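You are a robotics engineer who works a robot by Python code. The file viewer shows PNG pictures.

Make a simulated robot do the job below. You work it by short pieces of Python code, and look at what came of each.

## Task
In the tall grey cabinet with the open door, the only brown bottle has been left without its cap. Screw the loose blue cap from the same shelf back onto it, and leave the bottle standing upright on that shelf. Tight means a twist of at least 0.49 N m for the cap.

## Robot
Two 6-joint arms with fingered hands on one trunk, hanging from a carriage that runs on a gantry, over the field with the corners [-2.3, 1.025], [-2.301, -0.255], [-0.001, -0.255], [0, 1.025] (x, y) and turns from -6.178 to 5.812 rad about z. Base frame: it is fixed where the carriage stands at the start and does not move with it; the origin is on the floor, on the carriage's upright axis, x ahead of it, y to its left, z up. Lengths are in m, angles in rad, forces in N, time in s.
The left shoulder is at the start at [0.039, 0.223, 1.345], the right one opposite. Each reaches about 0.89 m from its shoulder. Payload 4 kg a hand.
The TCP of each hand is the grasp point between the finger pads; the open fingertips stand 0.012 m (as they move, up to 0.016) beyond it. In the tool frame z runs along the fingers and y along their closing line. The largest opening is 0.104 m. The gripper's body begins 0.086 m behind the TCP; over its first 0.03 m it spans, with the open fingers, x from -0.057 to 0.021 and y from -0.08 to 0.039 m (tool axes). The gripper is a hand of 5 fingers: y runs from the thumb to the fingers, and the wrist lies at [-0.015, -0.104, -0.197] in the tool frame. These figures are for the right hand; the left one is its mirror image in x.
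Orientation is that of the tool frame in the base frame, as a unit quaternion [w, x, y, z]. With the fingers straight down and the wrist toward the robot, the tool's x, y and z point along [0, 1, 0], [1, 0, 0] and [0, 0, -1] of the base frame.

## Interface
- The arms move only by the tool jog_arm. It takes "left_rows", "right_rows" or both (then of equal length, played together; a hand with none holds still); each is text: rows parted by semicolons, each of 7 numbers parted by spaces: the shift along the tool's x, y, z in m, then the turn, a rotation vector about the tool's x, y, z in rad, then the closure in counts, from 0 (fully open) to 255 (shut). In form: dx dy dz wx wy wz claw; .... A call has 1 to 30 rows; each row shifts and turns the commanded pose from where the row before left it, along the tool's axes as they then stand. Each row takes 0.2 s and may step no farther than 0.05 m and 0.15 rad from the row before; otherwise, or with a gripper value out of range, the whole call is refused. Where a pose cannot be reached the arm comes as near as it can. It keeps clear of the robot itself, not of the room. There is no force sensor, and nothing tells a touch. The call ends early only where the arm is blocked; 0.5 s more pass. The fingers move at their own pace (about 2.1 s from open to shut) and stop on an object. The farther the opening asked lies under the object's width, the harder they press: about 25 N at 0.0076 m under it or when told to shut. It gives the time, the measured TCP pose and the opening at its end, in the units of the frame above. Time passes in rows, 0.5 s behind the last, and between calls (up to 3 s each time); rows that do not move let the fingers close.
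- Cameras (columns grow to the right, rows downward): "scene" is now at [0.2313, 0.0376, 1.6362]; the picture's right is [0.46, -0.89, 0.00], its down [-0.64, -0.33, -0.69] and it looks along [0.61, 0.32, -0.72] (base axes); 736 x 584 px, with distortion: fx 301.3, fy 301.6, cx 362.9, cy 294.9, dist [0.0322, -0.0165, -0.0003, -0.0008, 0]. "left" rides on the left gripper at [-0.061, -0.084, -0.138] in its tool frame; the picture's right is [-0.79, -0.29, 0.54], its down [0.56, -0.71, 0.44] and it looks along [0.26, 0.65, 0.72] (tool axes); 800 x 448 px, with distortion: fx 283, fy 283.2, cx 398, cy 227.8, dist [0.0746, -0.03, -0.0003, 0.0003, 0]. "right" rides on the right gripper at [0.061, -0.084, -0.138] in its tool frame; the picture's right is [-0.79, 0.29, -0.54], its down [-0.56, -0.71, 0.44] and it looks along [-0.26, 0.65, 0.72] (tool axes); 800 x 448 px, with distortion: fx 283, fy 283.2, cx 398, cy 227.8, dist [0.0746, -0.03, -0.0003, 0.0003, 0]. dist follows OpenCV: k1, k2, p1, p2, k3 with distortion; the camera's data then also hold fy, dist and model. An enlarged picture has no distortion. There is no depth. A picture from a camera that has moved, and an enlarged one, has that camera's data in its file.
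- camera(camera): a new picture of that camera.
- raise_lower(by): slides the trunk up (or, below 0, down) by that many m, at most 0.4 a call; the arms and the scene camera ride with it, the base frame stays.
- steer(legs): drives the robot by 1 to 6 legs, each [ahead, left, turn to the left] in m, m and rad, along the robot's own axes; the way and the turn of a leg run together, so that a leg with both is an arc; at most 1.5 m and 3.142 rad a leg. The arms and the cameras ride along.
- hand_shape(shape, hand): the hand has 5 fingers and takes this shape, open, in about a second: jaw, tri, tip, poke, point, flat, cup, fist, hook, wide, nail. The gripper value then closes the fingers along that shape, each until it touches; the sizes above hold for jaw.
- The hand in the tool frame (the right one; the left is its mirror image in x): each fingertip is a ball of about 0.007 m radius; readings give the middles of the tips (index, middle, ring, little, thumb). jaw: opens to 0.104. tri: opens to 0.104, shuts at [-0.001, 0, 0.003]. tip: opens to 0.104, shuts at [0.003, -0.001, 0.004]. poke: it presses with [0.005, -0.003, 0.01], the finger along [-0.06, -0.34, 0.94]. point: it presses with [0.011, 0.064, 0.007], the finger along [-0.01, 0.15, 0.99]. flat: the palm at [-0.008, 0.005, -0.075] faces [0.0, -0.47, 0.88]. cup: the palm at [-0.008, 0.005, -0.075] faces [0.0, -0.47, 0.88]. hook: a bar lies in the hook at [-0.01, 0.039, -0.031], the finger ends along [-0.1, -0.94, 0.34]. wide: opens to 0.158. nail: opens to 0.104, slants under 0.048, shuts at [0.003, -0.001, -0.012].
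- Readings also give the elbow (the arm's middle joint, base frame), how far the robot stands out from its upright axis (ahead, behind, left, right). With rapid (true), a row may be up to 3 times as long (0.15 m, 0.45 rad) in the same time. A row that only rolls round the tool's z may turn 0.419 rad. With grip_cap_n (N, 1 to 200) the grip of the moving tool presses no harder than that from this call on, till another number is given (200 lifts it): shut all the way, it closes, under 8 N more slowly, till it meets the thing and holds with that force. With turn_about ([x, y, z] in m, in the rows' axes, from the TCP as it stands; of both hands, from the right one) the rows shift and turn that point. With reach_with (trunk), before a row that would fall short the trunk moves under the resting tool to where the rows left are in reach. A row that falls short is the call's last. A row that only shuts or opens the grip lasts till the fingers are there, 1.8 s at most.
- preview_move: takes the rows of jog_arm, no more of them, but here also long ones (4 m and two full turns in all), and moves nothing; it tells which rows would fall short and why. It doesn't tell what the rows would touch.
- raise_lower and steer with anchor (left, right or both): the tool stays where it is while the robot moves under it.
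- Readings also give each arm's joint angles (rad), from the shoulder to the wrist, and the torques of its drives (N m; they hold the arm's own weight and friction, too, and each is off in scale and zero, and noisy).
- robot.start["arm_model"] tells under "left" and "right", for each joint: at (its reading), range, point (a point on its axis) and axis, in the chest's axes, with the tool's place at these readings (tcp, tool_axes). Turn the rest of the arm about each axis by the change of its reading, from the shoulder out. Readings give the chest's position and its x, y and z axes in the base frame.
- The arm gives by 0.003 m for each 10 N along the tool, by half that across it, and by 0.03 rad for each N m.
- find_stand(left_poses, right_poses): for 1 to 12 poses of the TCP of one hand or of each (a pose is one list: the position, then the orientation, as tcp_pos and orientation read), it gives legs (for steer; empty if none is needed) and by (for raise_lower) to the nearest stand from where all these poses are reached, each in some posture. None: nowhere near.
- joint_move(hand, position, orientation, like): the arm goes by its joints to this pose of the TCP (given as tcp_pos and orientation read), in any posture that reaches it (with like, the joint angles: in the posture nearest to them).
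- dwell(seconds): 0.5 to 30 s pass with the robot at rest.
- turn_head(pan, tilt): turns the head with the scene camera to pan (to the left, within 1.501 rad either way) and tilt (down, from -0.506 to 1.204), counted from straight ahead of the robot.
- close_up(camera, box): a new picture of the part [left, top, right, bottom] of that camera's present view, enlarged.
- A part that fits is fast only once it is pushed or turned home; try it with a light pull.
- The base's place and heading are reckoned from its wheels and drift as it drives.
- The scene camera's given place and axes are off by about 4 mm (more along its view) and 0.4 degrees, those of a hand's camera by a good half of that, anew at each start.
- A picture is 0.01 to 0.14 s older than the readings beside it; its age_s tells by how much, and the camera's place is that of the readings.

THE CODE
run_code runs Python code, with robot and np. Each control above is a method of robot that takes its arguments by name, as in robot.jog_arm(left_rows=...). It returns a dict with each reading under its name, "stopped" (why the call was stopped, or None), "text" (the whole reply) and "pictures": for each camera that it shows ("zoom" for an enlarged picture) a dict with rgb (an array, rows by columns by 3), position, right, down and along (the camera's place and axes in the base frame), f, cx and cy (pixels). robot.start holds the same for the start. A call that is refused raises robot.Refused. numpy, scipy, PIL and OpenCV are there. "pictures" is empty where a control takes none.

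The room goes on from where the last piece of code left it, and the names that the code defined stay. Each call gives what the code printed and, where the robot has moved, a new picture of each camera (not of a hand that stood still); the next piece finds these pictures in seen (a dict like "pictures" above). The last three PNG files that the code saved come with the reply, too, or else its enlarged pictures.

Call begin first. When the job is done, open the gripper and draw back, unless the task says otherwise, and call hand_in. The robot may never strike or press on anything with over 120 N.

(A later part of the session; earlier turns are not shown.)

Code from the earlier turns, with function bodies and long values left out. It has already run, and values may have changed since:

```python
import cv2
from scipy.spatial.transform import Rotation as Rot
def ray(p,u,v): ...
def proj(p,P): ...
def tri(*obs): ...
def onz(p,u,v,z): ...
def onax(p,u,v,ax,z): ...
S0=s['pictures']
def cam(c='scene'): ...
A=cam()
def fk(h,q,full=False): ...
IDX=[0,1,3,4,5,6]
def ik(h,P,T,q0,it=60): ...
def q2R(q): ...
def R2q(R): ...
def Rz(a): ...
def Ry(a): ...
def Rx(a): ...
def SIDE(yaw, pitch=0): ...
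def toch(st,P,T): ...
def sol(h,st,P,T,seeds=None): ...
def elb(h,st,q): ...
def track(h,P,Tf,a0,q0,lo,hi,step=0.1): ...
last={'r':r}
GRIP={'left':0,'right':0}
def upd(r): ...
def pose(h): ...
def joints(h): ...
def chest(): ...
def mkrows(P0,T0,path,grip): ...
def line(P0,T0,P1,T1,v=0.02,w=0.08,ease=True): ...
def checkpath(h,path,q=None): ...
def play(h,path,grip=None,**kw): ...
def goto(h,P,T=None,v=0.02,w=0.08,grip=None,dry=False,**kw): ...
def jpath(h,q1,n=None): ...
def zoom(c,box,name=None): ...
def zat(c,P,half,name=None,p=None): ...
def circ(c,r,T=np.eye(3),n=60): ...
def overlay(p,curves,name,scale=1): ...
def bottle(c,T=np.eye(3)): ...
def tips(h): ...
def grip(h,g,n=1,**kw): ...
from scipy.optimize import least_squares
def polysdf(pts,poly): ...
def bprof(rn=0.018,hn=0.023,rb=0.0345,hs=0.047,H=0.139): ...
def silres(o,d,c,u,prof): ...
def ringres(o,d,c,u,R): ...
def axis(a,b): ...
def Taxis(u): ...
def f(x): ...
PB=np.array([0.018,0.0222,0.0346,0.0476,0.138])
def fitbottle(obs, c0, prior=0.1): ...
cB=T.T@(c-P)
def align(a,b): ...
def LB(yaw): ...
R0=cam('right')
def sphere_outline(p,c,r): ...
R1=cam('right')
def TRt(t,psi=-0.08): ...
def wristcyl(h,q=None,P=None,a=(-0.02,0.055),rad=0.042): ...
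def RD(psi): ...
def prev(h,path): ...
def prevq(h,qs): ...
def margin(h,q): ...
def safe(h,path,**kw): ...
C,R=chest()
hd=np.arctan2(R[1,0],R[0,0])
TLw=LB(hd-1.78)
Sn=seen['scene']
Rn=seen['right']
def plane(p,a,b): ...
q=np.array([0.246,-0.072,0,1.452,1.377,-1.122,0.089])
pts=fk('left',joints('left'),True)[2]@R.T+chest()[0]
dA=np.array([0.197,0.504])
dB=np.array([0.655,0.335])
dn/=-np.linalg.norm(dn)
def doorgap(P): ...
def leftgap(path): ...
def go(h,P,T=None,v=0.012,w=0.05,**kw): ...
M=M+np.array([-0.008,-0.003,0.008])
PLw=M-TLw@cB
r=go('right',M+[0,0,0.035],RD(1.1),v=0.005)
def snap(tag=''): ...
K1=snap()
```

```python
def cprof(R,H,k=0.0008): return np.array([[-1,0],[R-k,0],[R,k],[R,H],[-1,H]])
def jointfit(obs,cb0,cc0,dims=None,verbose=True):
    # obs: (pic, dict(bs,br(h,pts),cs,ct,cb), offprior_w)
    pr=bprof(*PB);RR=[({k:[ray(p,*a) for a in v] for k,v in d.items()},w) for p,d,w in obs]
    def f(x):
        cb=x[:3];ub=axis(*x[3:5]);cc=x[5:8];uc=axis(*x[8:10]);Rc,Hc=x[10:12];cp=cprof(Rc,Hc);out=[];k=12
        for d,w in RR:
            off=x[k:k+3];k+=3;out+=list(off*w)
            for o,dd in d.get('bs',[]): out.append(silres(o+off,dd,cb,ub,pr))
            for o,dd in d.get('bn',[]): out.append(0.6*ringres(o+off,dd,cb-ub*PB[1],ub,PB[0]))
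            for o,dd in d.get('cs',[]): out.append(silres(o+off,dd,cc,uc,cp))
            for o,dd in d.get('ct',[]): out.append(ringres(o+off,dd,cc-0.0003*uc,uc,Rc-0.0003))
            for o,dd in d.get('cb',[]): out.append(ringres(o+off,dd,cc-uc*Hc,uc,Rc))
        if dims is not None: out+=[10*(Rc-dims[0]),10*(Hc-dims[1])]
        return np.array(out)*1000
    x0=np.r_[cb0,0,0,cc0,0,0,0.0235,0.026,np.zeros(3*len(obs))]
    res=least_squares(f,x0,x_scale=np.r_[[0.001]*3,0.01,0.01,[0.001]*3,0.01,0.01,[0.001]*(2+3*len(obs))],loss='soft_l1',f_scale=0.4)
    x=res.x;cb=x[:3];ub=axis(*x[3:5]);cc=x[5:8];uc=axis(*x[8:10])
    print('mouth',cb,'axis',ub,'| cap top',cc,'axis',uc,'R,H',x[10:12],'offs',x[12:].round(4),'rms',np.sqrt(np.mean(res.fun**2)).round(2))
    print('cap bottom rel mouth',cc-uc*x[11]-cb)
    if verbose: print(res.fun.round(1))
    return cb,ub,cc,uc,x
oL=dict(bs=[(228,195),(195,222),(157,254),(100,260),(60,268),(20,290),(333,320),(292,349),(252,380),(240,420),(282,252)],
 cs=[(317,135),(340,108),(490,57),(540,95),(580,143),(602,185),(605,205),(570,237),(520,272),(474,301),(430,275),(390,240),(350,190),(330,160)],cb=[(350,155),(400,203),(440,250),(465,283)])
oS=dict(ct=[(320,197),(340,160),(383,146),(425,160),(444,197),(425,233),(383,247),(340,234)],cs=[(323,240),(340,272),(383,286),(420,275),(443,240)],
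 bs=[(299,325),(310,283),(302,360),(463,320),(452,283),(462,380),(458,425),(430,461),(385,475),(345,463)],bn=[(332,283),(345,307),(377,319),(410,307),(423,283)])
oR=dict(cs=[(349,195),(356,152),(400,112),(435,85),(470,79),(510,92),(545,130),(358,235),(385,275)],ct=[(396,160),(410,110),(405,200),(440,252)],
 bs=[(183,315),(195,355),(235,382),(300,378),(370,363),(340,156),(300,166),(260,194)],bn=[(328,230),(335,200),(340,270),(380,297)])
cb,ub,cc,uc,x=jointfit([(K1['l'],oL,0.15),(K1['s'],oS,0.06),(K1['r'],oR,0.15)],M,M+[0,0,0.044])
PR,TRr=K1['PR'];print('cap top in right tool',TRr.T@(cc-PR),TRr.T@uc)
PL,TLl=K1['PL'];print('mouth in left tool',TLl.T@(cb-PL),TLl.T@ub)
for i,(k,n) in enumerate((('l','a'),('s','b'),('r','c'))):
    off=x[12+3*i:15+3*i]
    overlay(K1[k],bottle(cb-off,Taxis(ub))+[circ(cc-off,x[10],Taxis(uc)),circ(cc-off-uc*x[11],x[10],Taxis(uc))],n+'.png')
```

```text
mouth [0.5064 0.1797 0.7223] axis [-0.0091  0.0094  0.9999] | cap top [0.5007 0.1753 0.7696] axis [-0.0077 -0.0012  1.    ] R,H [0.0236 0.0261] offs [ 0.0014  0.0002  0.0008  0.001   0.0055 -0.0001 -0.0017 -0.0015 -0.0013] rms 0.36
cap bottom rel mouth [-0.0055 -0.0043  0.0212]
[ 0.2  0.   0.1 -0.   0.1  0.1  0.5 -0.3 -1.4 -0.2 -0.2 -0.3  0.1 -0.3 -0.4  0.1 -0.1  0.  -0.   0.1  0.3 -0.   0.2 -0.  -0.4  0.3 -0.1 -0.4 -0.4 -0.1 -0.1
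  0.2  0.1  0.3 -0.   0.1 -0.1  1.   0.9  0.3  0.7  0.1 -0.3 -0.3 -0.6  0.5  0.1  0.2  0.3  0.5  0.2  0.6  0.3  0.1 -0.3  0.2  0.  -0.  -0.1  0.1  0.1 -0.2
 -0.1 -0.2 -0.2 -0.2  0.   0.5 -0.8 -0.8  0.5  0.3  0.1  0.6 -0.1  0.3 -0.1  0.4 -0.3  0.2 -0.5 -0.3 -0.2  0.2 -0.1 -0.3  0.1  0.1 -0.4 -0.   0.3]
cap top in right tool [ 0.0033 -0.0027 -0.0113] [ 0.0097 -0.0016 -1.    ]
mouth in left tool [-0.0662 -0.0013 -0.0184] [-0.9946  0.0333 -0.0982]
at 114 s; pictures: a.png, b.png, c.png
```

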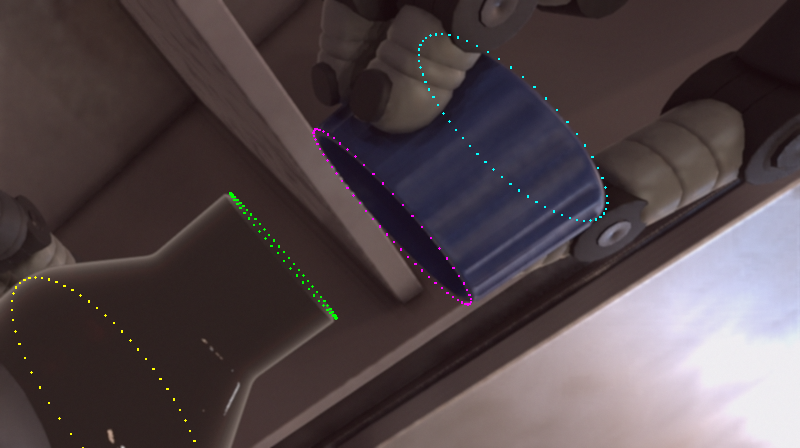

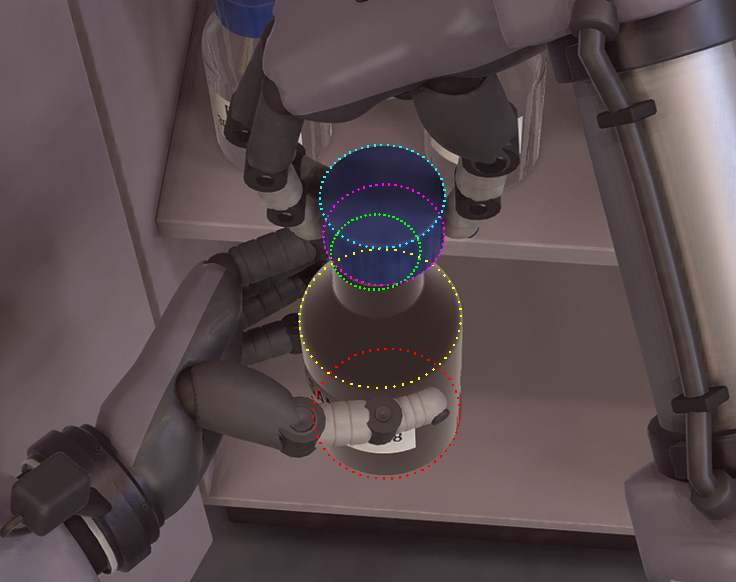

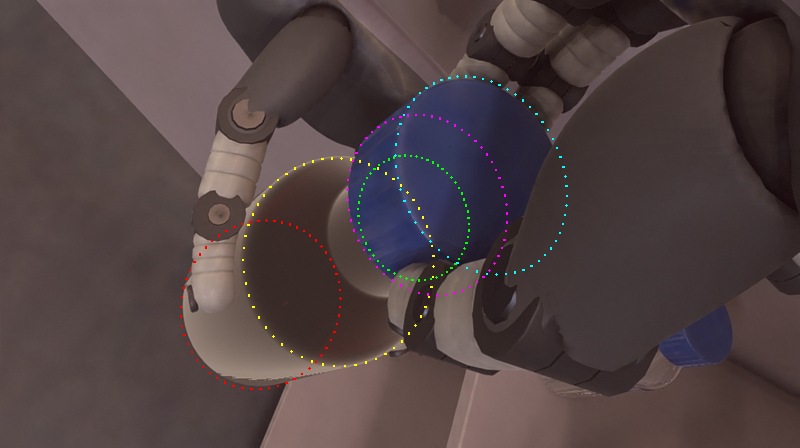

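```python
RC,HC=0.0236,0.0261
OFF={'l':x[12:15].copy(),'s':x[15:18].copy(),'r':x[18:21].copy()}
def bluepts(p,n=80):
    im=cv2.GaussianBlur(p['rgb'].astype(np.float32),(0,0),1.2)
    m=((im[...,2]-im[...,0])>0.16*im[...,2]+2).astype(np.uint8)
    m=cv2.morphologyEx(m,cv2.MORPH_OPEN,np.ones((3,3),np.uint8))
    cs,_=cv2.findContours(m,cv2.RETR_EXTERNAL,cv2.CHAIN_APPROX_NONE)
    return cs
def fitcap(K,c0,keys='ls',u=None,free_axis=False):
    u0=np.array([0,0,1.]) if u is None else u;cp=cprof(RC,HC);rays=[]
    for k in keys:
        p=K[k];uv=proj(p,c0-OFF[k]-[0,0,HC/2])[0]
        cs=[c for c in bluepts(p) if len(c)>150]
        c=max(cs,key=lambda c:cv2.pointPolygonTest(c,(float(uv[0]),float(uv[1])),True))
        hull=cv2.convexHull(c);c=c[:,0]
        c=[a for a in c[::max(1,len(c)//60)] if cv2.pointPolygonTest(hull,(float(a[0]),float(a[1])),True)<1.5]
        for a in c:
            o,d=ray(p,*a);rays.append((o+OFF[k],d))
    def f(x):
        uu=axis(x[3],x[4]) if free_axis else u0
        return np.array([silres(o,d,x[:3],uu,cp) for o,d in rays])*1000
    x0=np.r_[c0,u0[:2]] if free_axis else np.array(c0)
    xs=[0.001]*3+[0.01]*2*free_axis
    res=least_squares(f,x0,x_scale=xs,loss='soft_l1',f_scale=0.5)
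    res=least_squares(f,res.x,x_scale=xs,loss='cauchy',f_scale=0.3)
    return res.x,float(np.median(np.abs(res.fun)).round(2))
print('K1',fitcap(K1,cc),cc)
cT=np.array([0.0005,-0.0012,0.0])
AX=PR+TRr@cT+np.array([0.0055,0.0043,0]);zc=PR[2]-0.009   # axis xy in right-arm coordinates
def capose(psi,z): 
    T=RD(psi);return np.r_[AX[:2],z]-T@cT,T
def turnpath(p0,p1,z0,z1,w=0.06):
    n=int(np.ceil(abs(p1-p0)/w));wts=np.r_[0.33,0.67,np.ones(max(n-1,0)),0.67,0.33];ss=np.cumsum(wts)/wts.sum()
    return [capose(p0+(p1-p0)*a,z0+(z1-z0)*a) for a in ss]
r=go('right',*capose(1.1,zc),v=0.003);upd(robot.dwell(seconds=0.5))
Ks=[snap()];tq=[(1.1,last['r']['right_joint torques'])]
for a,b in((1.1,0.6),(0.6,1.65)):
    r=safe('right',turnpath(a,b,zc,zc))
    if r is None: break
    upd(robot.dwell(seconds=0.5));Ks.append(snap());tq.append((b,last['r']['right_joint torques']))
for K in Ks:
    c,e=fitcap(K,cb+[0,0,0.038]);P,T=K['PR'];print(c,e,'rel mouth',c-cb,'rel tcp',c-P,'in tool',T.T@(c-P),K['PL'][0])
print(tq)
```

```text
K1 (array([0.501 , 0.1758, 0.7691]), 0.37) [0.5007 0.1753 0.7696]
right at [0.5098 0.1826 0.7498] err [0.0002 0.0004 0.0005] rot [ 0.002   0.002  -0.0016] w 0.0376 q [ 0.73  -0.106  0.     1.497  0.485 -1.84  -0.815] chest z 1.0453
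right at [0.5097 0.1817 0.7473] err [-0.0004 -0.0001 -0.002 ] rot [ 0.0014 -0.0025  0.0059] w 0.0373 q [ 0.621 -0.216  0.     1.639  0.136 -1.698 -0.475] chest z 1.0453
right at [0.5094 0.1814 0.7493] err [ 0.0005 -0.0009  0.    ] rot [-0.0044  0.0009 -0.0021] w 0.0363 q [ 0.901 -0.07   0.     1.192  0.672 -2.011 -1.271] chest z 1.0453
[0.5061 0.1806 0.7599] 0.34 rel mouth [-0.0003  0.0009  0.0375] rel tcp [-0.0037 -0.0019  0.0101] in tool [ 0.0036 -0.0021 -0.0101] [0.5129 0.1681 0.6549]
[0.5065 0.1797 0.7591] 0.23 rel mouth [0.0001 0.     0.0368] rel tcp [-0.0033 -0.0021  0.0115] in tool [ 0.0018 -0.0035 -0.0115] [0.5128 0.1682 0.6549]
[0.5067 0.1794 0.7599] 0.39 rel mouth [ 0.0003 -0.0003  0.0376] rel tcp [-0.0027 -0.0019  0.0105] in tool [ 0.0033 -0.0004 -0.0105] [0.5129 0.1682 0.6549]
[(1.1, [21.39, -2.96, 1.62, 8.38, 0.0, 0.83, -0.02]), (0.6, [20.6, -4.61, 1.55, 8.34, -0.24, 0.97, -0.03]), (1.65, [23.45, -2.18, 1.39, 8.48, 0.09, 0.56, 0.0])]
at 125 s; pictures: scene, right, a.png, b.png, c.png
```

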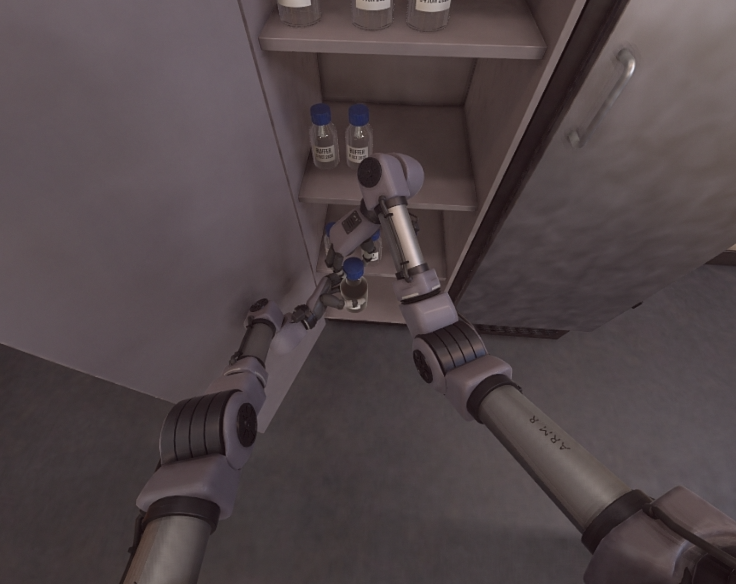

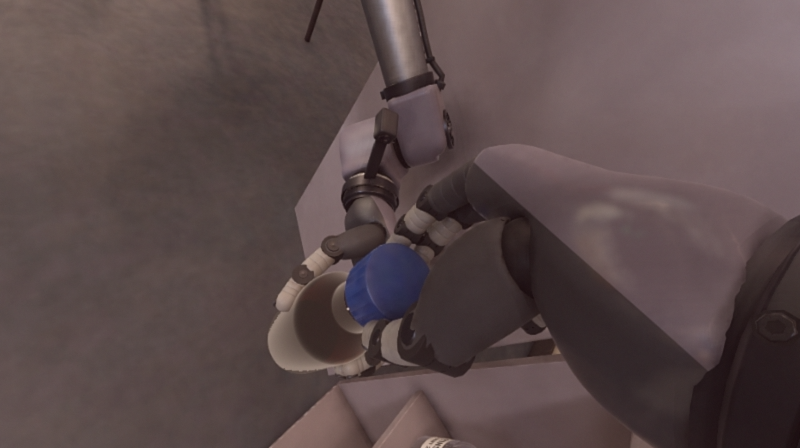

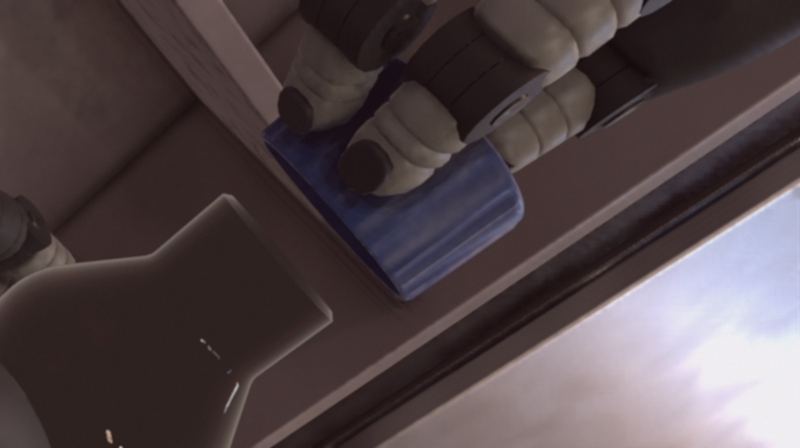

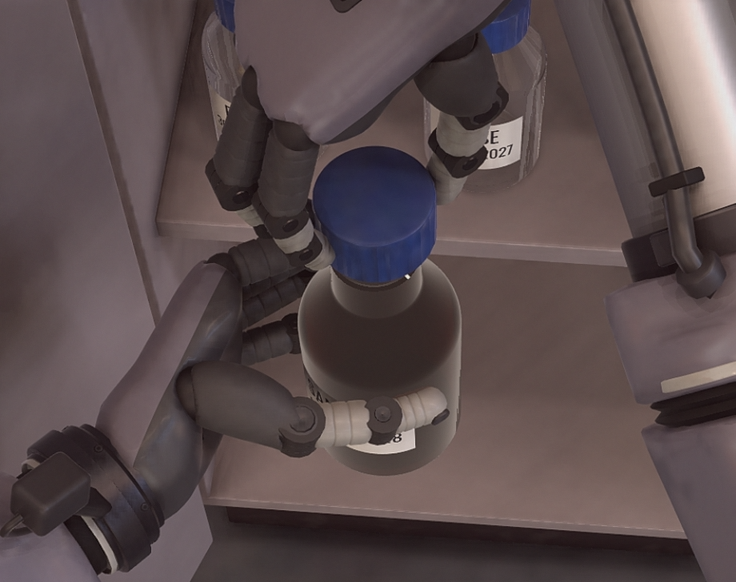

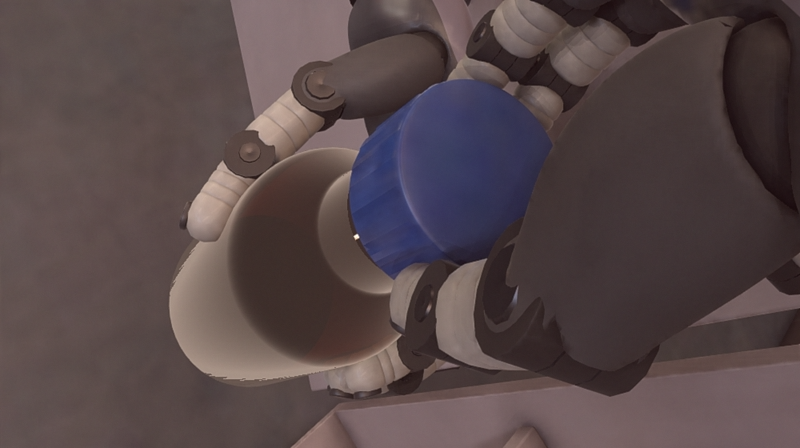

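```python
r=safe('right',turnpath(1.65,1.55,zc,zc))
CMD={'psi':1.55,'z':zc}
def cmove(psi=None,z=None,w=0.06,v=0.002,g=None,**kw):
    # relative to the commanded pose, about the cap axis
    psi=CMD['psi'] if psi is None else psi;z=CMD['z'] if z is None else z
    n=int(max(1,np.ceil(abs(psi-CMD['psi'])/w-1e-6),np.ceil(abs(z-CMD['z'])/v-1e-6)))
    if g is not None: GRIP['right']=g
    path=[capose(CMD['psi']+(psi-CMD['psi'])*a,CMD['z']+(z-CMD['z'])*a) for a in np.arange(1,n+1)/n]
    rows=mkrows(*capose(CMD['psi'],CMD['z']),path,GRIP['right'])
    r=upd(robot.jog_arm(right_rows=';'.join(rows),**kw));CMD.update(psi=psi,z=z)
    if r['stopped'] or 'short' in r['text']: print(r['text']);raise RuntimeError('stopped')
    return r
def yawof(T): return np.arctan2(T[1,1],T[0,1])
def status(tag=''):
    r=last['r'];P,T=pose('right');Pc,Tc=capose(CMD['psi'],CMD['z']);PL,TL_=pose('left')
    print(tag,'psi %.2f z %.4f'%(CMD['psi'],CMD['z']),'Rerr',((P-Pc)*1000).round(1),Rot.from_matrix(T@Tc.T).as_rotvec().round(3),'L',((PL-PL0)*1000).round(1),Rot.from_matrix(TL_@TL0.T).as_rotvec().round(3),'w',r['right_gripper_width'],r['left_gripper_width'])
    print('     tR',[r['right_joint torques'][i] for i in IDX],'tL',[r['left_joint torques'][i] for i in IDX])
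def capmeas():
    K=dict(l=zoom('left',[400,90,700,300]),s=zat('scene',M-[0,0,0.03],62));P,T=pose('right')
    c,e=fitcap(K,P+[-0.003,-0.002,0.0105]);print('     cap top rel mouth0',((c-cb)*1000).round(1),'rel tcp',((c-P)*1000).round(1),e);return K
PL0,TL0=pose('left');status()
for dz in(0.009,0.015,0.020):
    cmove(z=zc-dz);status();K=capmeas()
K2=snap()
```

```text
right at [0.5093 0.1828 0.7502] err [0.0003 0.0005 0.0009] rot [0.002  0.0004 0.0052] w 0.0366 q [ 0.864 -0.07   0.     1.262  0.665 -1.981 -1.183] chest z 1.0453
 psi 1.55 z 0.7493 Rerr [0.3 0.5 0.9] [0.002 0.    0.005] L [0. 0. 0.] [0. 0. 0.] w 0.0366 0.0516
     tR [22.79, -2.24, 8.47, 0.14, 0.62, -0.07] tL [19.72, -4.86, 6.45, 1.54, -1.06, -0.04]
 psi 1.55 z 0.7403 Rerr [1.2 1.4 3.6] [0.004 0.001 0.005] L [-0.1 -0.1  0. ] [0. 0. 0.] w 0.0367 0.0516
     tR [22.92, -2.97, 8.57, 0.1, 0.58, -0.02] tL [19.85, -4.89, 6.29, 1.58, -1.05, -0.04]
     cap top rel mouth0 [-2.5  0.6 30.6] rel tcp [-6.3 -3.4  9. ] 0.33
 psi 1.55 z 0.7343 Rerr [-1.3 -0.3  1.1] [0.002 0.    0.005] L [-0.2 -0.1 -0.3] [0. 0. 0.] w 0.0367 0.0513
     tR [22.53, -2.96, 8.45, 0.07, 0.57, -0.06] tL [20.05, -4.78, 6.64, 1.76, -1.23, -0.07]
     cap top rel mouth0 [-1.   0.7 24.1] rel tcp [-2.3 -1.6 11. ] 0.48
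 psi 1.55 z 0.7293 Rerr [-1.7  1.   4.1] [ 0.002 -0.002  0.005] L [-1.2  0.  -0.9] [-0.001  0.003 -0.003] w 0.0369 0.0513
     tR [19.8, -2.73, 7.53, -0.21, 0.54, -0.06] tL [22.14, -6.35, 7.88, 2.47, -1.95, 0.07]
     cap top rel mouth0 [-1.2  0.8 18.6] rel tcp [-2.1 -2.9  7.5] 0.5
at 130 s; pictures: scene, right, a.png, b.png, c.png
```

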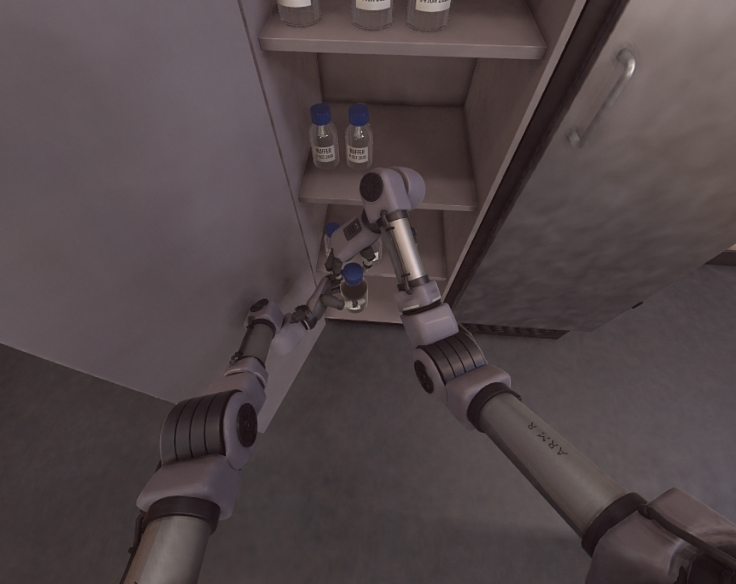

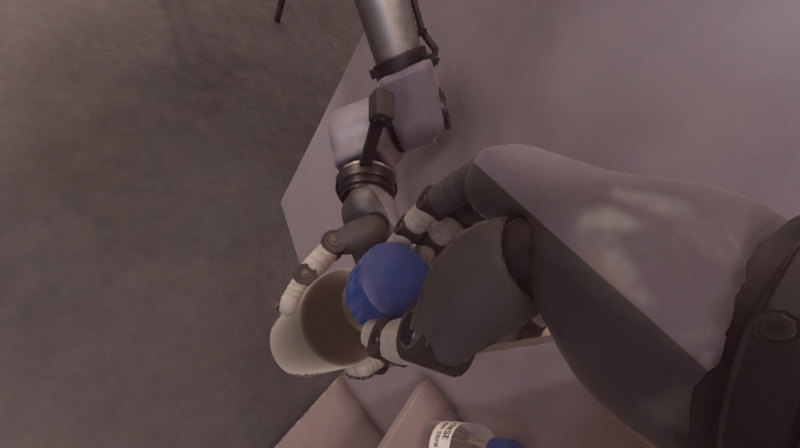

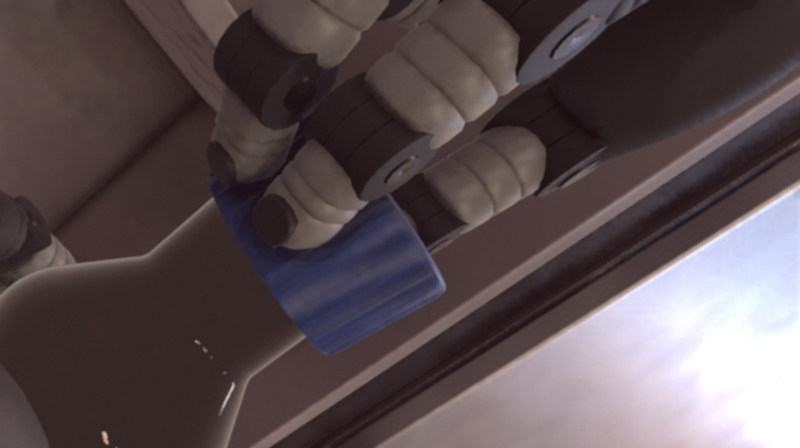

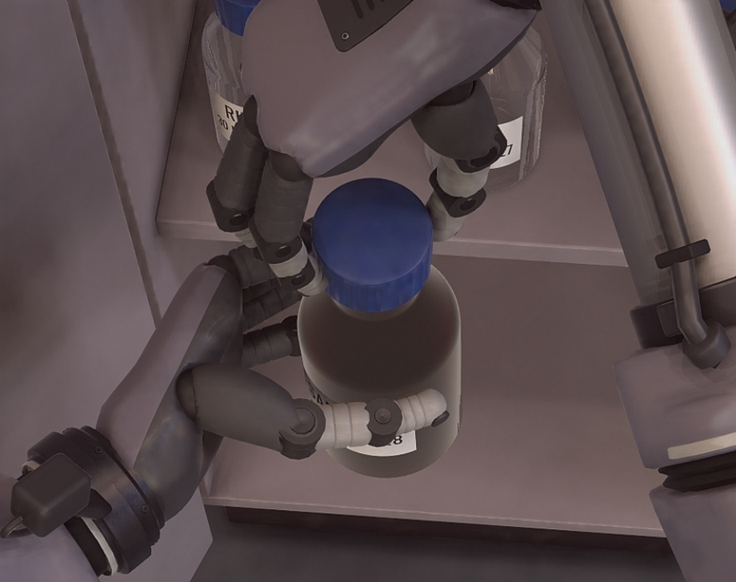

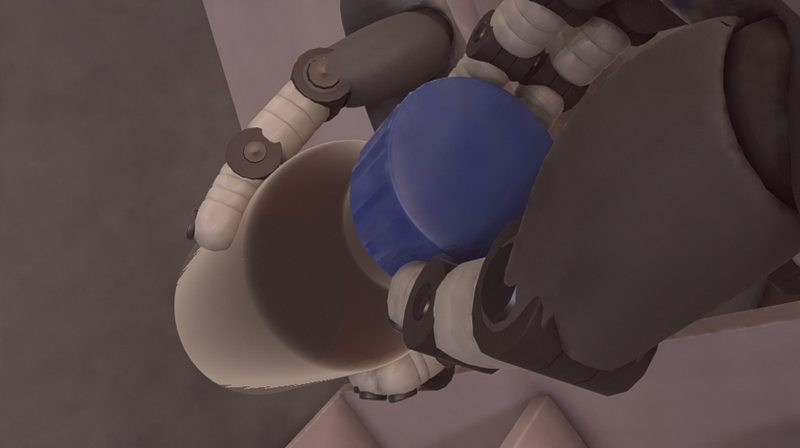

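```python
oL=dict(bs=[(205,206),(180,229),(148,255),(100,260),(60,267),(20,281),(300,339),(275,358),(246,378),(235,420)],
 cs=[(210,183),(215,200),(328,354),(370,333),(420,308),(445,291),(435,262),(415,228),(395,200)],cb=[(240,243),(270,288),(300,328)])
oS=dict(ct=[(312,227),(332,191),(372,179),(412,191),(432,227),(413,264),(372,278),(330,264)],cs=[(340,302),(375,312),(410,301),(431,270)],
 bs=[(298,325),(309,287),(301,360),(461,320),(450,283),(460,380),(457,425),(430,463),(385,477),(345,465)],bn=[(355,314),(377,320),(405,311)])
oR=dict(cs=[(350,195),(357,153),(395,108),(430,82),(465,77),(510,92),(545,130),(358,235),(385,275)],ct=[(390,160),(405,108),(400,205),(440,252)],
 bs=[(174,305),(188,355),(225,386),(300,383),(370,367),(345,140),(305,150),(268,180)],bn=[(343,220),(352,258),(385,288)])
cb2,ub2,cc2,uc2,x2=jointfit([(K2['l'],oL,0.15),(K2['s'],oS,0.06),(K2['r'],oR,0.15)],cb,cb+[0,0,0.02],dims=(RC,HC))
for i,(k,n) in enumerate((('l','a'),('s','b'),('r','c'))):
    off=x2[12+3*i:15+3*i]
    overlay(K2[k],bottle(cb2-off,Taxis(ub2))[:2]+[circ(cc2-off,RC,Taxis(uc2)),circ(cc2-off-uc2*HC,RC,Taxis(uc2))],n+'.png')
print(K2['l']['position'],last['r']['right_fingertips'])
```

```text
mouth [0.5069 0.1814 0.7203] axis [0.0007 0.0163 0.9999] | cap top [0.5035 0.1806 0.7428] axis [-0.0548 -0.0321  0.998 ] R,H [0.0236 0.0261] offs [ 0.0018  0.0003  0.0013 -0.0007  0.006   0.0014 -0.0016 -0.0011 -0.0016] rms 0.36
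cap bottom rel mouth [-0.002   0.0001 -0.0035]
[ 0.3  0.   0.2  0.4  0.2  0.2  0.5 -0.   0.1  0.1  0.2 -0.5  0.1 -0.8 -0.7 -0.3 -0.2  0.7  0.4 -0.4 -0.2 -0.2 -0.3  0.1  0.3 -0.   0.4  0.1  0.2 -0.6  1.1
  0.7  0.4  0.2 -0.4 -0.  -0.  -0.5 -0.1  0.4  0.5 -0.2  0.1  0.2  0.3  0.6  0.1 -0.6 -0.3 -0.1 -0.6 -0.6  0.1 -0.2 -0.2 -0.2  0.2  0.2 -0.  -0.6 -0.4 -0.
  0.3 -0.5  0.   0.2  0.2 -0.6 -0.2  0.4  0.  -0.1  0.3  0.1 -0.3  0.3 -0.1 -0.6  0.3  0.2 -0.  -0. ]
[0.3997 0.2793 0.723 ] [[0.0083, 0.0254, 0.0043], [-0.0099, 0.0252, 0.0033], [-0.0274, -0.0051, -0.0651], [-0.043, -0.0066, -0.0713], [-0.0009, -0.029, 0.0037]]
at 130 s; pictures: a.png, b.png, c.png
```

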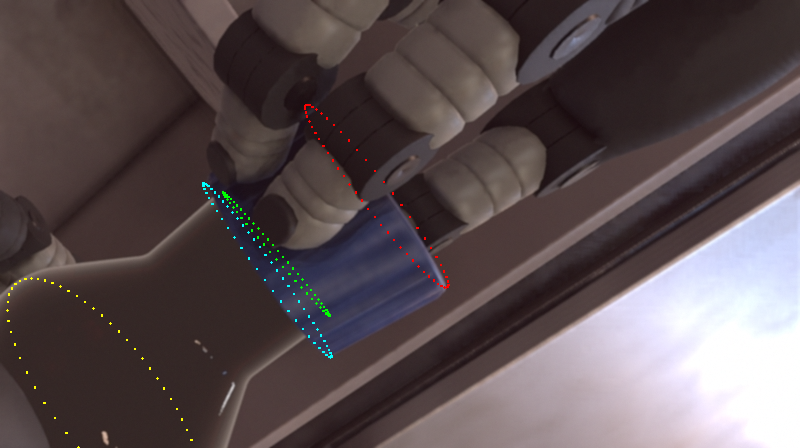

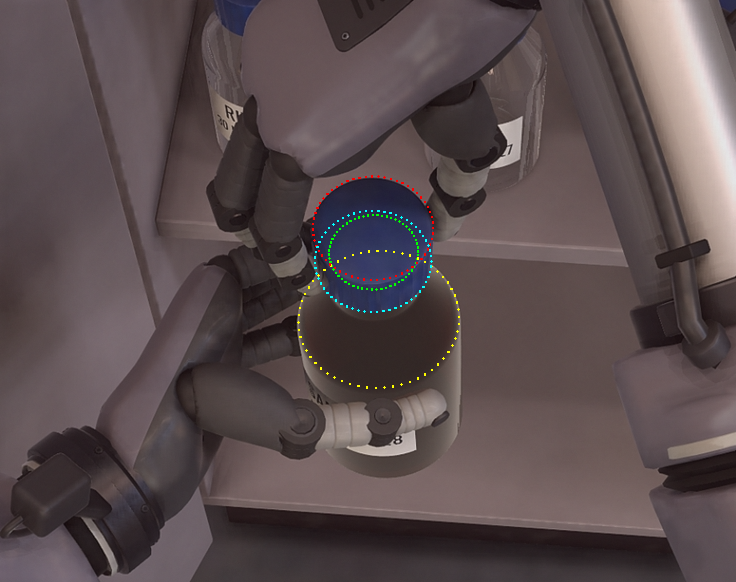

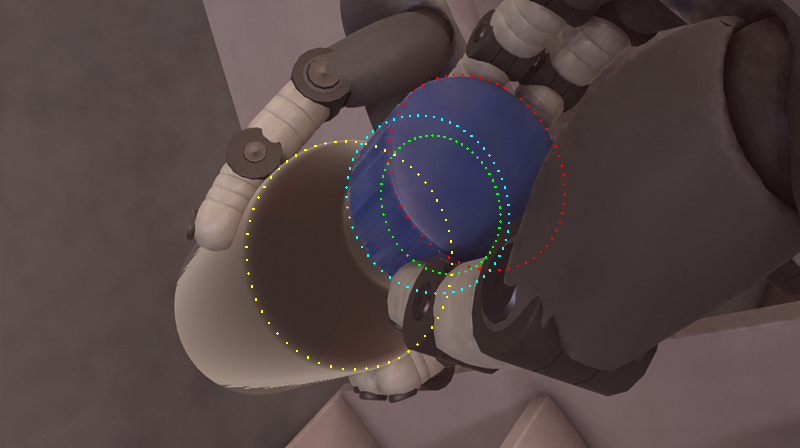

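```python
cmove(z=zc-0.009);upd(robot.dwell(seconds=1));status()
K3=snap()
print(fitcap(K3,cb+[0,0,0.03],keys='lsr',free_axis=True))
print(fitcap(K2,cc2,keys='lsr',free_axis=True))
print(fitcap(K1,cc,keys='lsr',free_axis=True))
```

```text
psi 1.55 z 0.7403 Rerr [-1.  -0.   1.4] [0.004 0.003 0.003] L [ 0.  -0.2  0.4] [ 0.    -0.002 -0.002] w 0.0379 0.0512
     tR [23.18, -2.65, 8.37, 0.06, 0.59, -0.04] tL [19.88, -4.96, 6.48, 1.54, -1.06, -0.05]
(array([0.5054, 0.179 , 0.752 , 0.0014, 0.0137]), 0.61)
(array([ 0.5027,  0.18  ,  0.7427, -0.1222, -0.0667]), 0.34)
(array([ 0.5015,  0.1753,  0.7687,  0.0199, -0.0201]), 0.31)
at 133 s; pictures: scene, right, a.png, b.png, c.png
```

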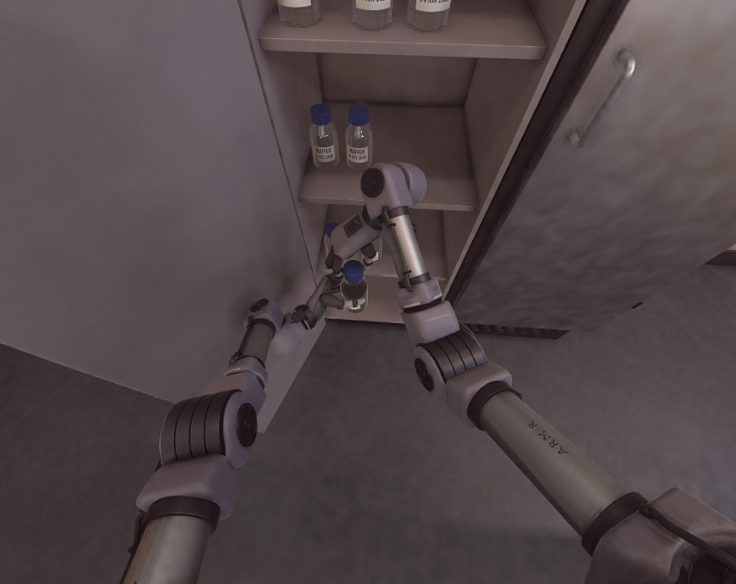

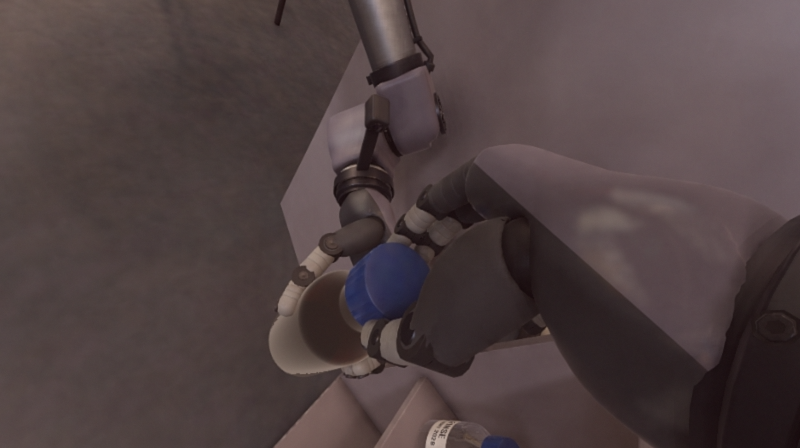

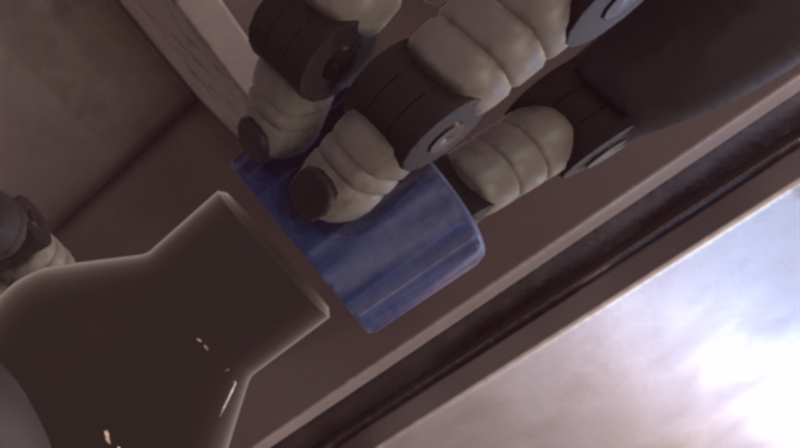

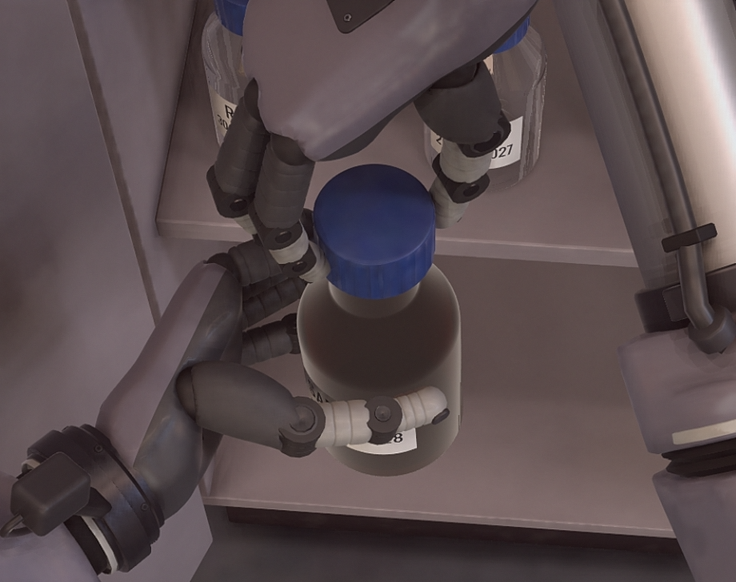

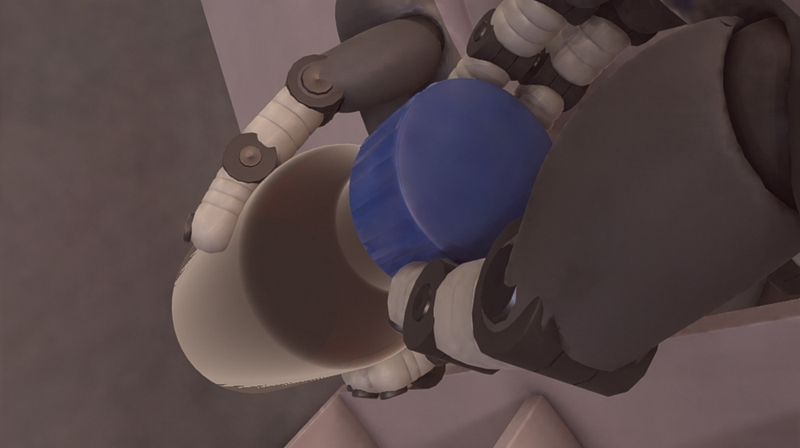

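```python
oL=dict(bs=[(221,191),(185,222),(150,253),(100,260),(60,267),(20,281),(329,315),(288,345),(248,376),(235,420),(276,247)],
 cs=[(231,163),(243,151),(370,333),(420,302),(460,275),(485,254),(472,218),(440,172)],cb=[(265,208),(305,258),(340,300)])
oS=dict(ct=[(313,214),(333,177),(375,164),(416,177),(436,214),(416,251),(375,264),(333,251)],cs=[(338,287),(376,299),(412,289),(435,255)],
 bs=[(297,325),(308,285),(300,360),(461,320),(450,281),(460,380),(457,425),(430,462),(385,476),(345,464)],bn=[(330,293),(345,310),(377,319),(407,309),(419,290)])
oR=dict(cs=[(350,195),(357,153),(400,108),(433,84),(468,79),(510,92),(545,130),(358,235),(385,275)],ct=[(396,160),(408,112),(405,200),(440,252)],
 bs=[(171,305),(186,355),(225,386),(300,382),(370,366),(345,143),(305,151),(268,178)],bn=[(335,220),(342,188),(346,258),(382,290)])
cb3,ub3,cc3,uc3,x3=jointfit([(K3['l'],oL,0.15),(K3['s'],oS,0.06),(K3['r'],oR,0.15)],cb,cb+[0,0,0.03],dims=(RC,HC))
for i,(k,n) in enumerate((('l','a'),('s','b'),('r','c'))):
    off=x3[12+3*i:15+3*i]
    overlay(K3[k],bottle(cb3-off,Taxis(ub3))[:2]+[circ(cc3-off,RC,Taxis(uc3)),circ(cc3-off-uc3*HC,RC,Taxis(uc3))],n+'.png')
def hdir(p,u,v):
    o,d=ray(p,u,v);return np.arctan2(d[1],d[0])
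for nm,K,m,c in(('K3',K3,((221,191),(329,315)),((231,163),(370,333))),('K1',K1,((228,195),(333,320)),((317,135),(474,301)))):
    hm=[hdir(K['l'],*a) for a in m];hc=[hdir(K['l'],*a) for a in c]
    dm=0.018/np.sin(abs(hm[0]-hm[1])/2);dc=RC/np.sin(abs(hc[0]-hc[1])/2)
    print(nm,'heading',np.mean(hm),'lateral mm',(np.mean(hc)-np.mean(hm))*dm*1000,'dist',dm,dc)
```

```text
mouth [0.5064 0.1822 0.7222] axis [-0.0035  0.0187  0.9998] | cap top [0.5048 0.18   0.7521] axis [-0.0193 -0.0113  0.9998] R,H [0.0236 0.0261] offs [ 0.0016 -0.0009  0.0007  0.0004  0.0066  0.0007 -0.0017  0.0001 -0.0008] rms 0.34
cap bottom rel mouth [-0.0011 -0.0018  0.0038]
[ 0.2 -0.1  0.1  0.1  0.1  0.   0.2 -0.3 -0.4 -0.3 -0.3 -0.2  0.1 -0.  -0.1  0.2 -0.1  0.3  0.2  0.3 -0.   0.   0.1 -0.1  0.1  0.   0.4  0.   0.2 -0.3  1.2
  0.9  0.8  0.2 -0.3 -0.3 -0.3 -0.8  0.7  0.2  0.2  0.6  0.5 -0.1 -0.1  0.   0.1  0.8  0.3 -0.2 -0.1  0.3  0.2  0.   0.3 -0.2  0.  -0.1  0.7  0.1 -0.4 -0.5
  0.3  0.3  0.3 -0.2  0.   0.3 -0.1  0.3 -0.4 -0.   0.1 -0.1 -0.4  0.2 -0.2 -0.2  0.2 -0.1 -0.5 -0.1  0.4  0.1 -0. ]
K3 heading -0.7457972395207674 lateral mm -2.2999788761810174 dist 0.14299968574052055 0.14326297618930048
K1 heading -0.7565713380054144 lateral mm -7.70918549220046 dist 0.1444481097089368 0.14674997019932084
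at 133 s; pictures: a.png, b.png, c.png
```

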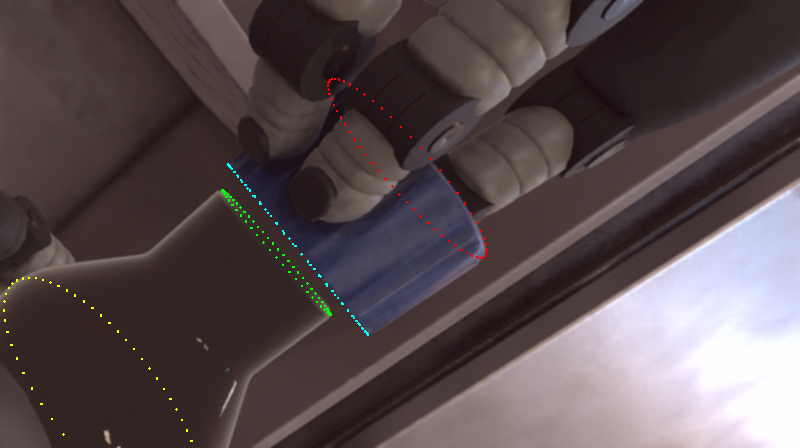

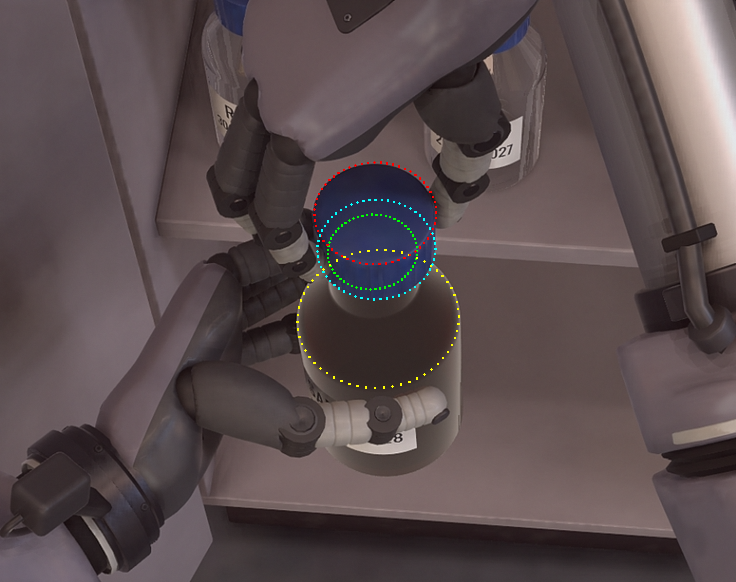

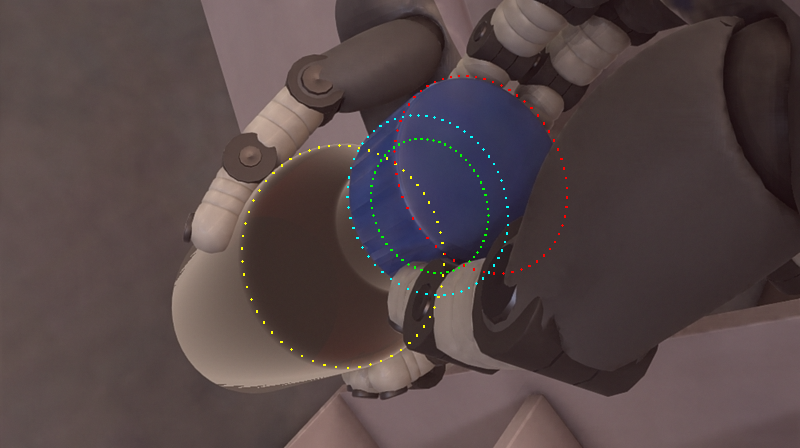

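```python
CP={'P':capose(CMD['psi'],CMD['z'])[0],'T':capose(CMD['psi'],CMD['z'])[1]}
def cplay(path,g=None,**kw):
    if g is not None: GRIP['right']=g
    rows=mkrows(CP['P'],CP['T'],path,GRIP['right'])
    r=upd(robot.jog_arm(right_rows=';'.join(rows),**kw));CP.update(P=path[-1][0],T=path[-1][1])
    if r['stopped'] or 'short' in r['text']: print(r['text']);raise RuntimeError('stopped')
    return r
def cshift(d,v=0.002,**kw): return cplay(line(CP['P'],CP['T'],CP['P']+np.array(d),CP['T'],v,ease=False),**kw)
def status(tag=''):
    r=last['r'];P,T=pose('right');PL,TL_=pose('left')
    print(tag,'psi %.2f z %.4f'%(yawof(CP['T'])-hd,CP['P'][2]),'Rerr',((P-CP['P'])*1000).round(1),Rot.from_matrix(T@CP['T'].T).as_rotvec().round(3),'L',((PL-PL0)*1000).round(1),Rot.from_matrix(TL_@TL0.T).as_rotvec().round(3),'w',r['right_gripper_width'],r['left_gripper_width'])
    print('     tR',[r['right_joint torques'][i] for i in IDX],'tL',[r['left_joint torques'][i] for i in IDX])
UB=axis(-0.004,0.016)
Rc_=align(axis(-0.015,-0.008),UB);piv=CP['P']+CP['T']@np.array([0.0005,-0.0012,0.015])
Pn=piv+Rc_@(CP['P']-piv)+[0.0014,0.0018,0]
cplay(line(CP['P'],CP['T'],Pn,Rc_@CP['T'],0.001,0.01,ease=False));upd(robot.dwell(seconds=0.5));status()
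Z=zoom('left',[400,90,700,300],'a.png')
cshift(-0.005*UB);upd(robot.dwell(seconds=0.5));status()
Z=zoom('left',[400,90,700,300],'b.png')
cshift(-0.004*UB);upd(robot.dwell(seconds=0.5));status()
Z=zoom('left',[400,90,700,300],'c.png')
```

```text
psi 1.55 z 0.7403 Rerr [-0.5  1.3  1.1] [ 0.006 -0.002  0.005] L [ 0.  -0.2  0.4] [ 0.    -0.002 -0.002] w 0.038 0.0512
     tR [22.87, -2.43, 8.49, 0.08, 0.56, 0.0] tL [19.98, -4.67, 6.63, 1.55, -1.04, -0.05]
 psi 1.55 z 0.7353 Rerr [-0.  -0.6 -0.1] [ 0.006 -0.002  0.005] L [-0.1 -0.2  0.3] [ 0.    -0.002 -0.002] w 0.0378 0.0512
     tR [23.31, -2.49, 8.73, 0.07, 0.57, -0.04] tL [20.25, -5.11, 6.23, 1.58, -1.07, -0.05]
 psi 1.55 z 0.7313 Rerr [-1.4  0.1  1.8] [ 0.008 -0.002  0.004] L [-1.   0.2 -0.7] [-0.002 -0.    -0.002] w 0.0382 0.0512
     tR [21.37, -1.78, 7.88, -0.23, 0.46, -0.09] tL [21.33, -4.67, 7.41, 2.08, -1.42, 0.04]
at 137 s; pictures: scene, right, a.png, b.png, c.png
```

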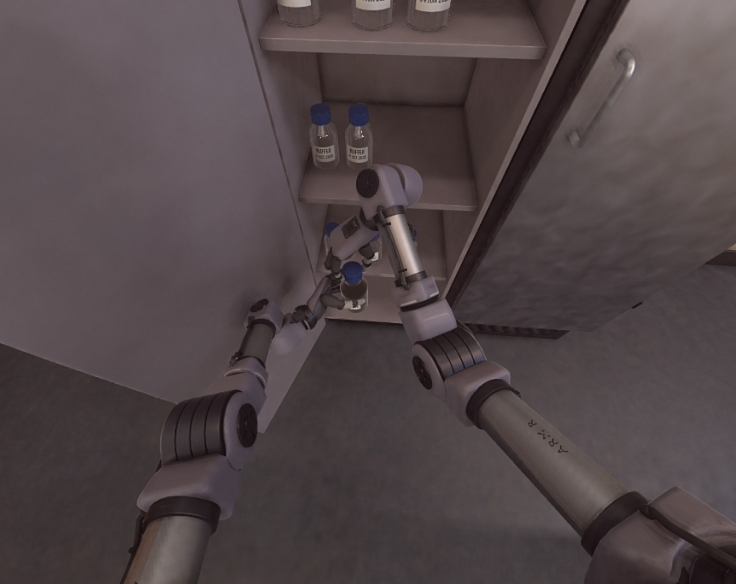

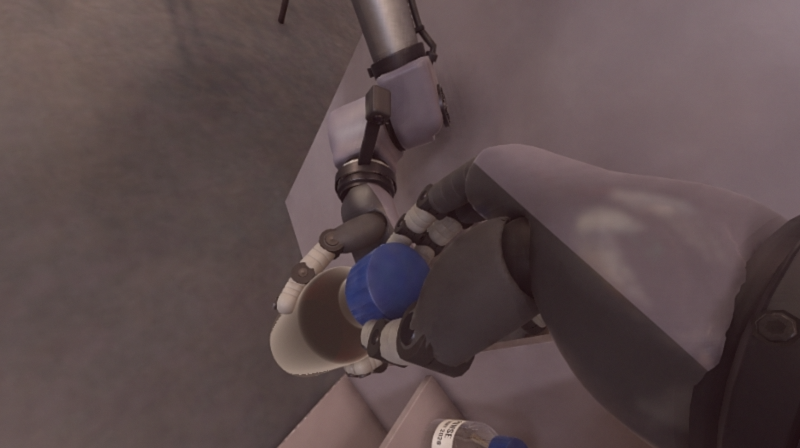

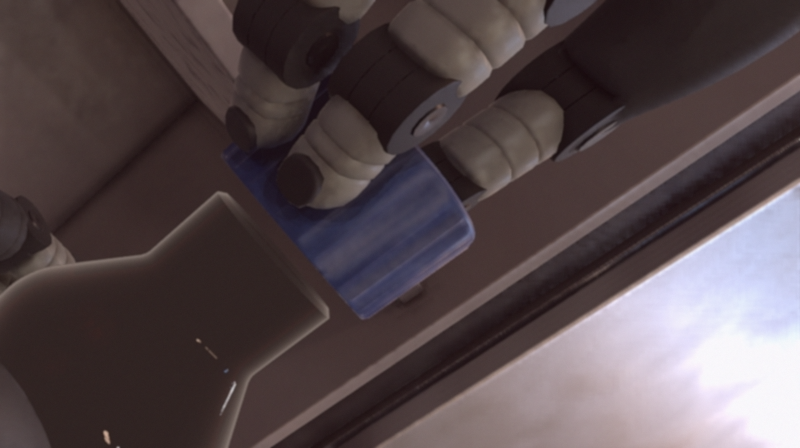

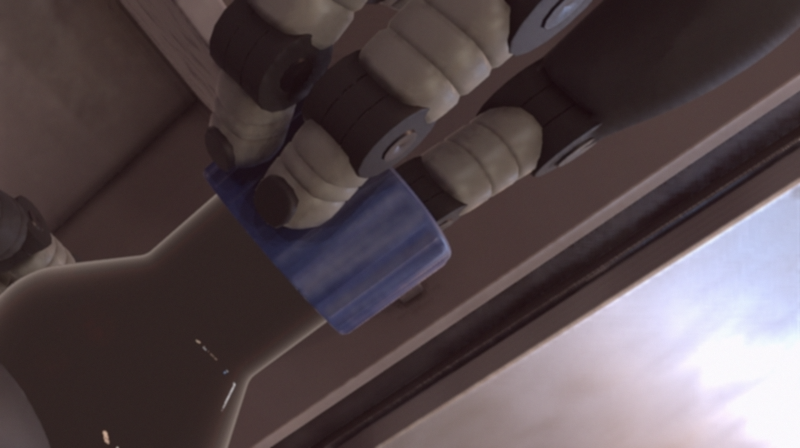

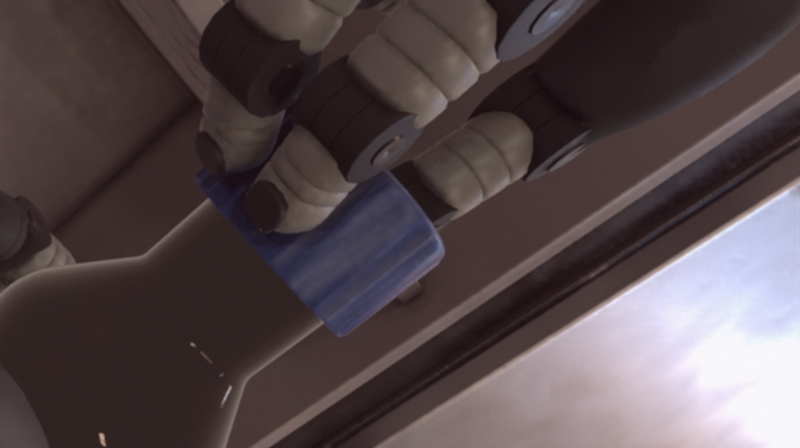

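```python
K4=snap()
Zb1=zoom('left',[440,160,574,250],'a.png')
print(fitcap(K4,cb+[0,0,0.025],keys='lsr',free_axis=True))
```

```text
(array([ 0.5083,  0.1822,  0.7448,  0.0487, -0.0012]), 0.36)
at 137 s; pictures: b.png, c.png, a.png
```

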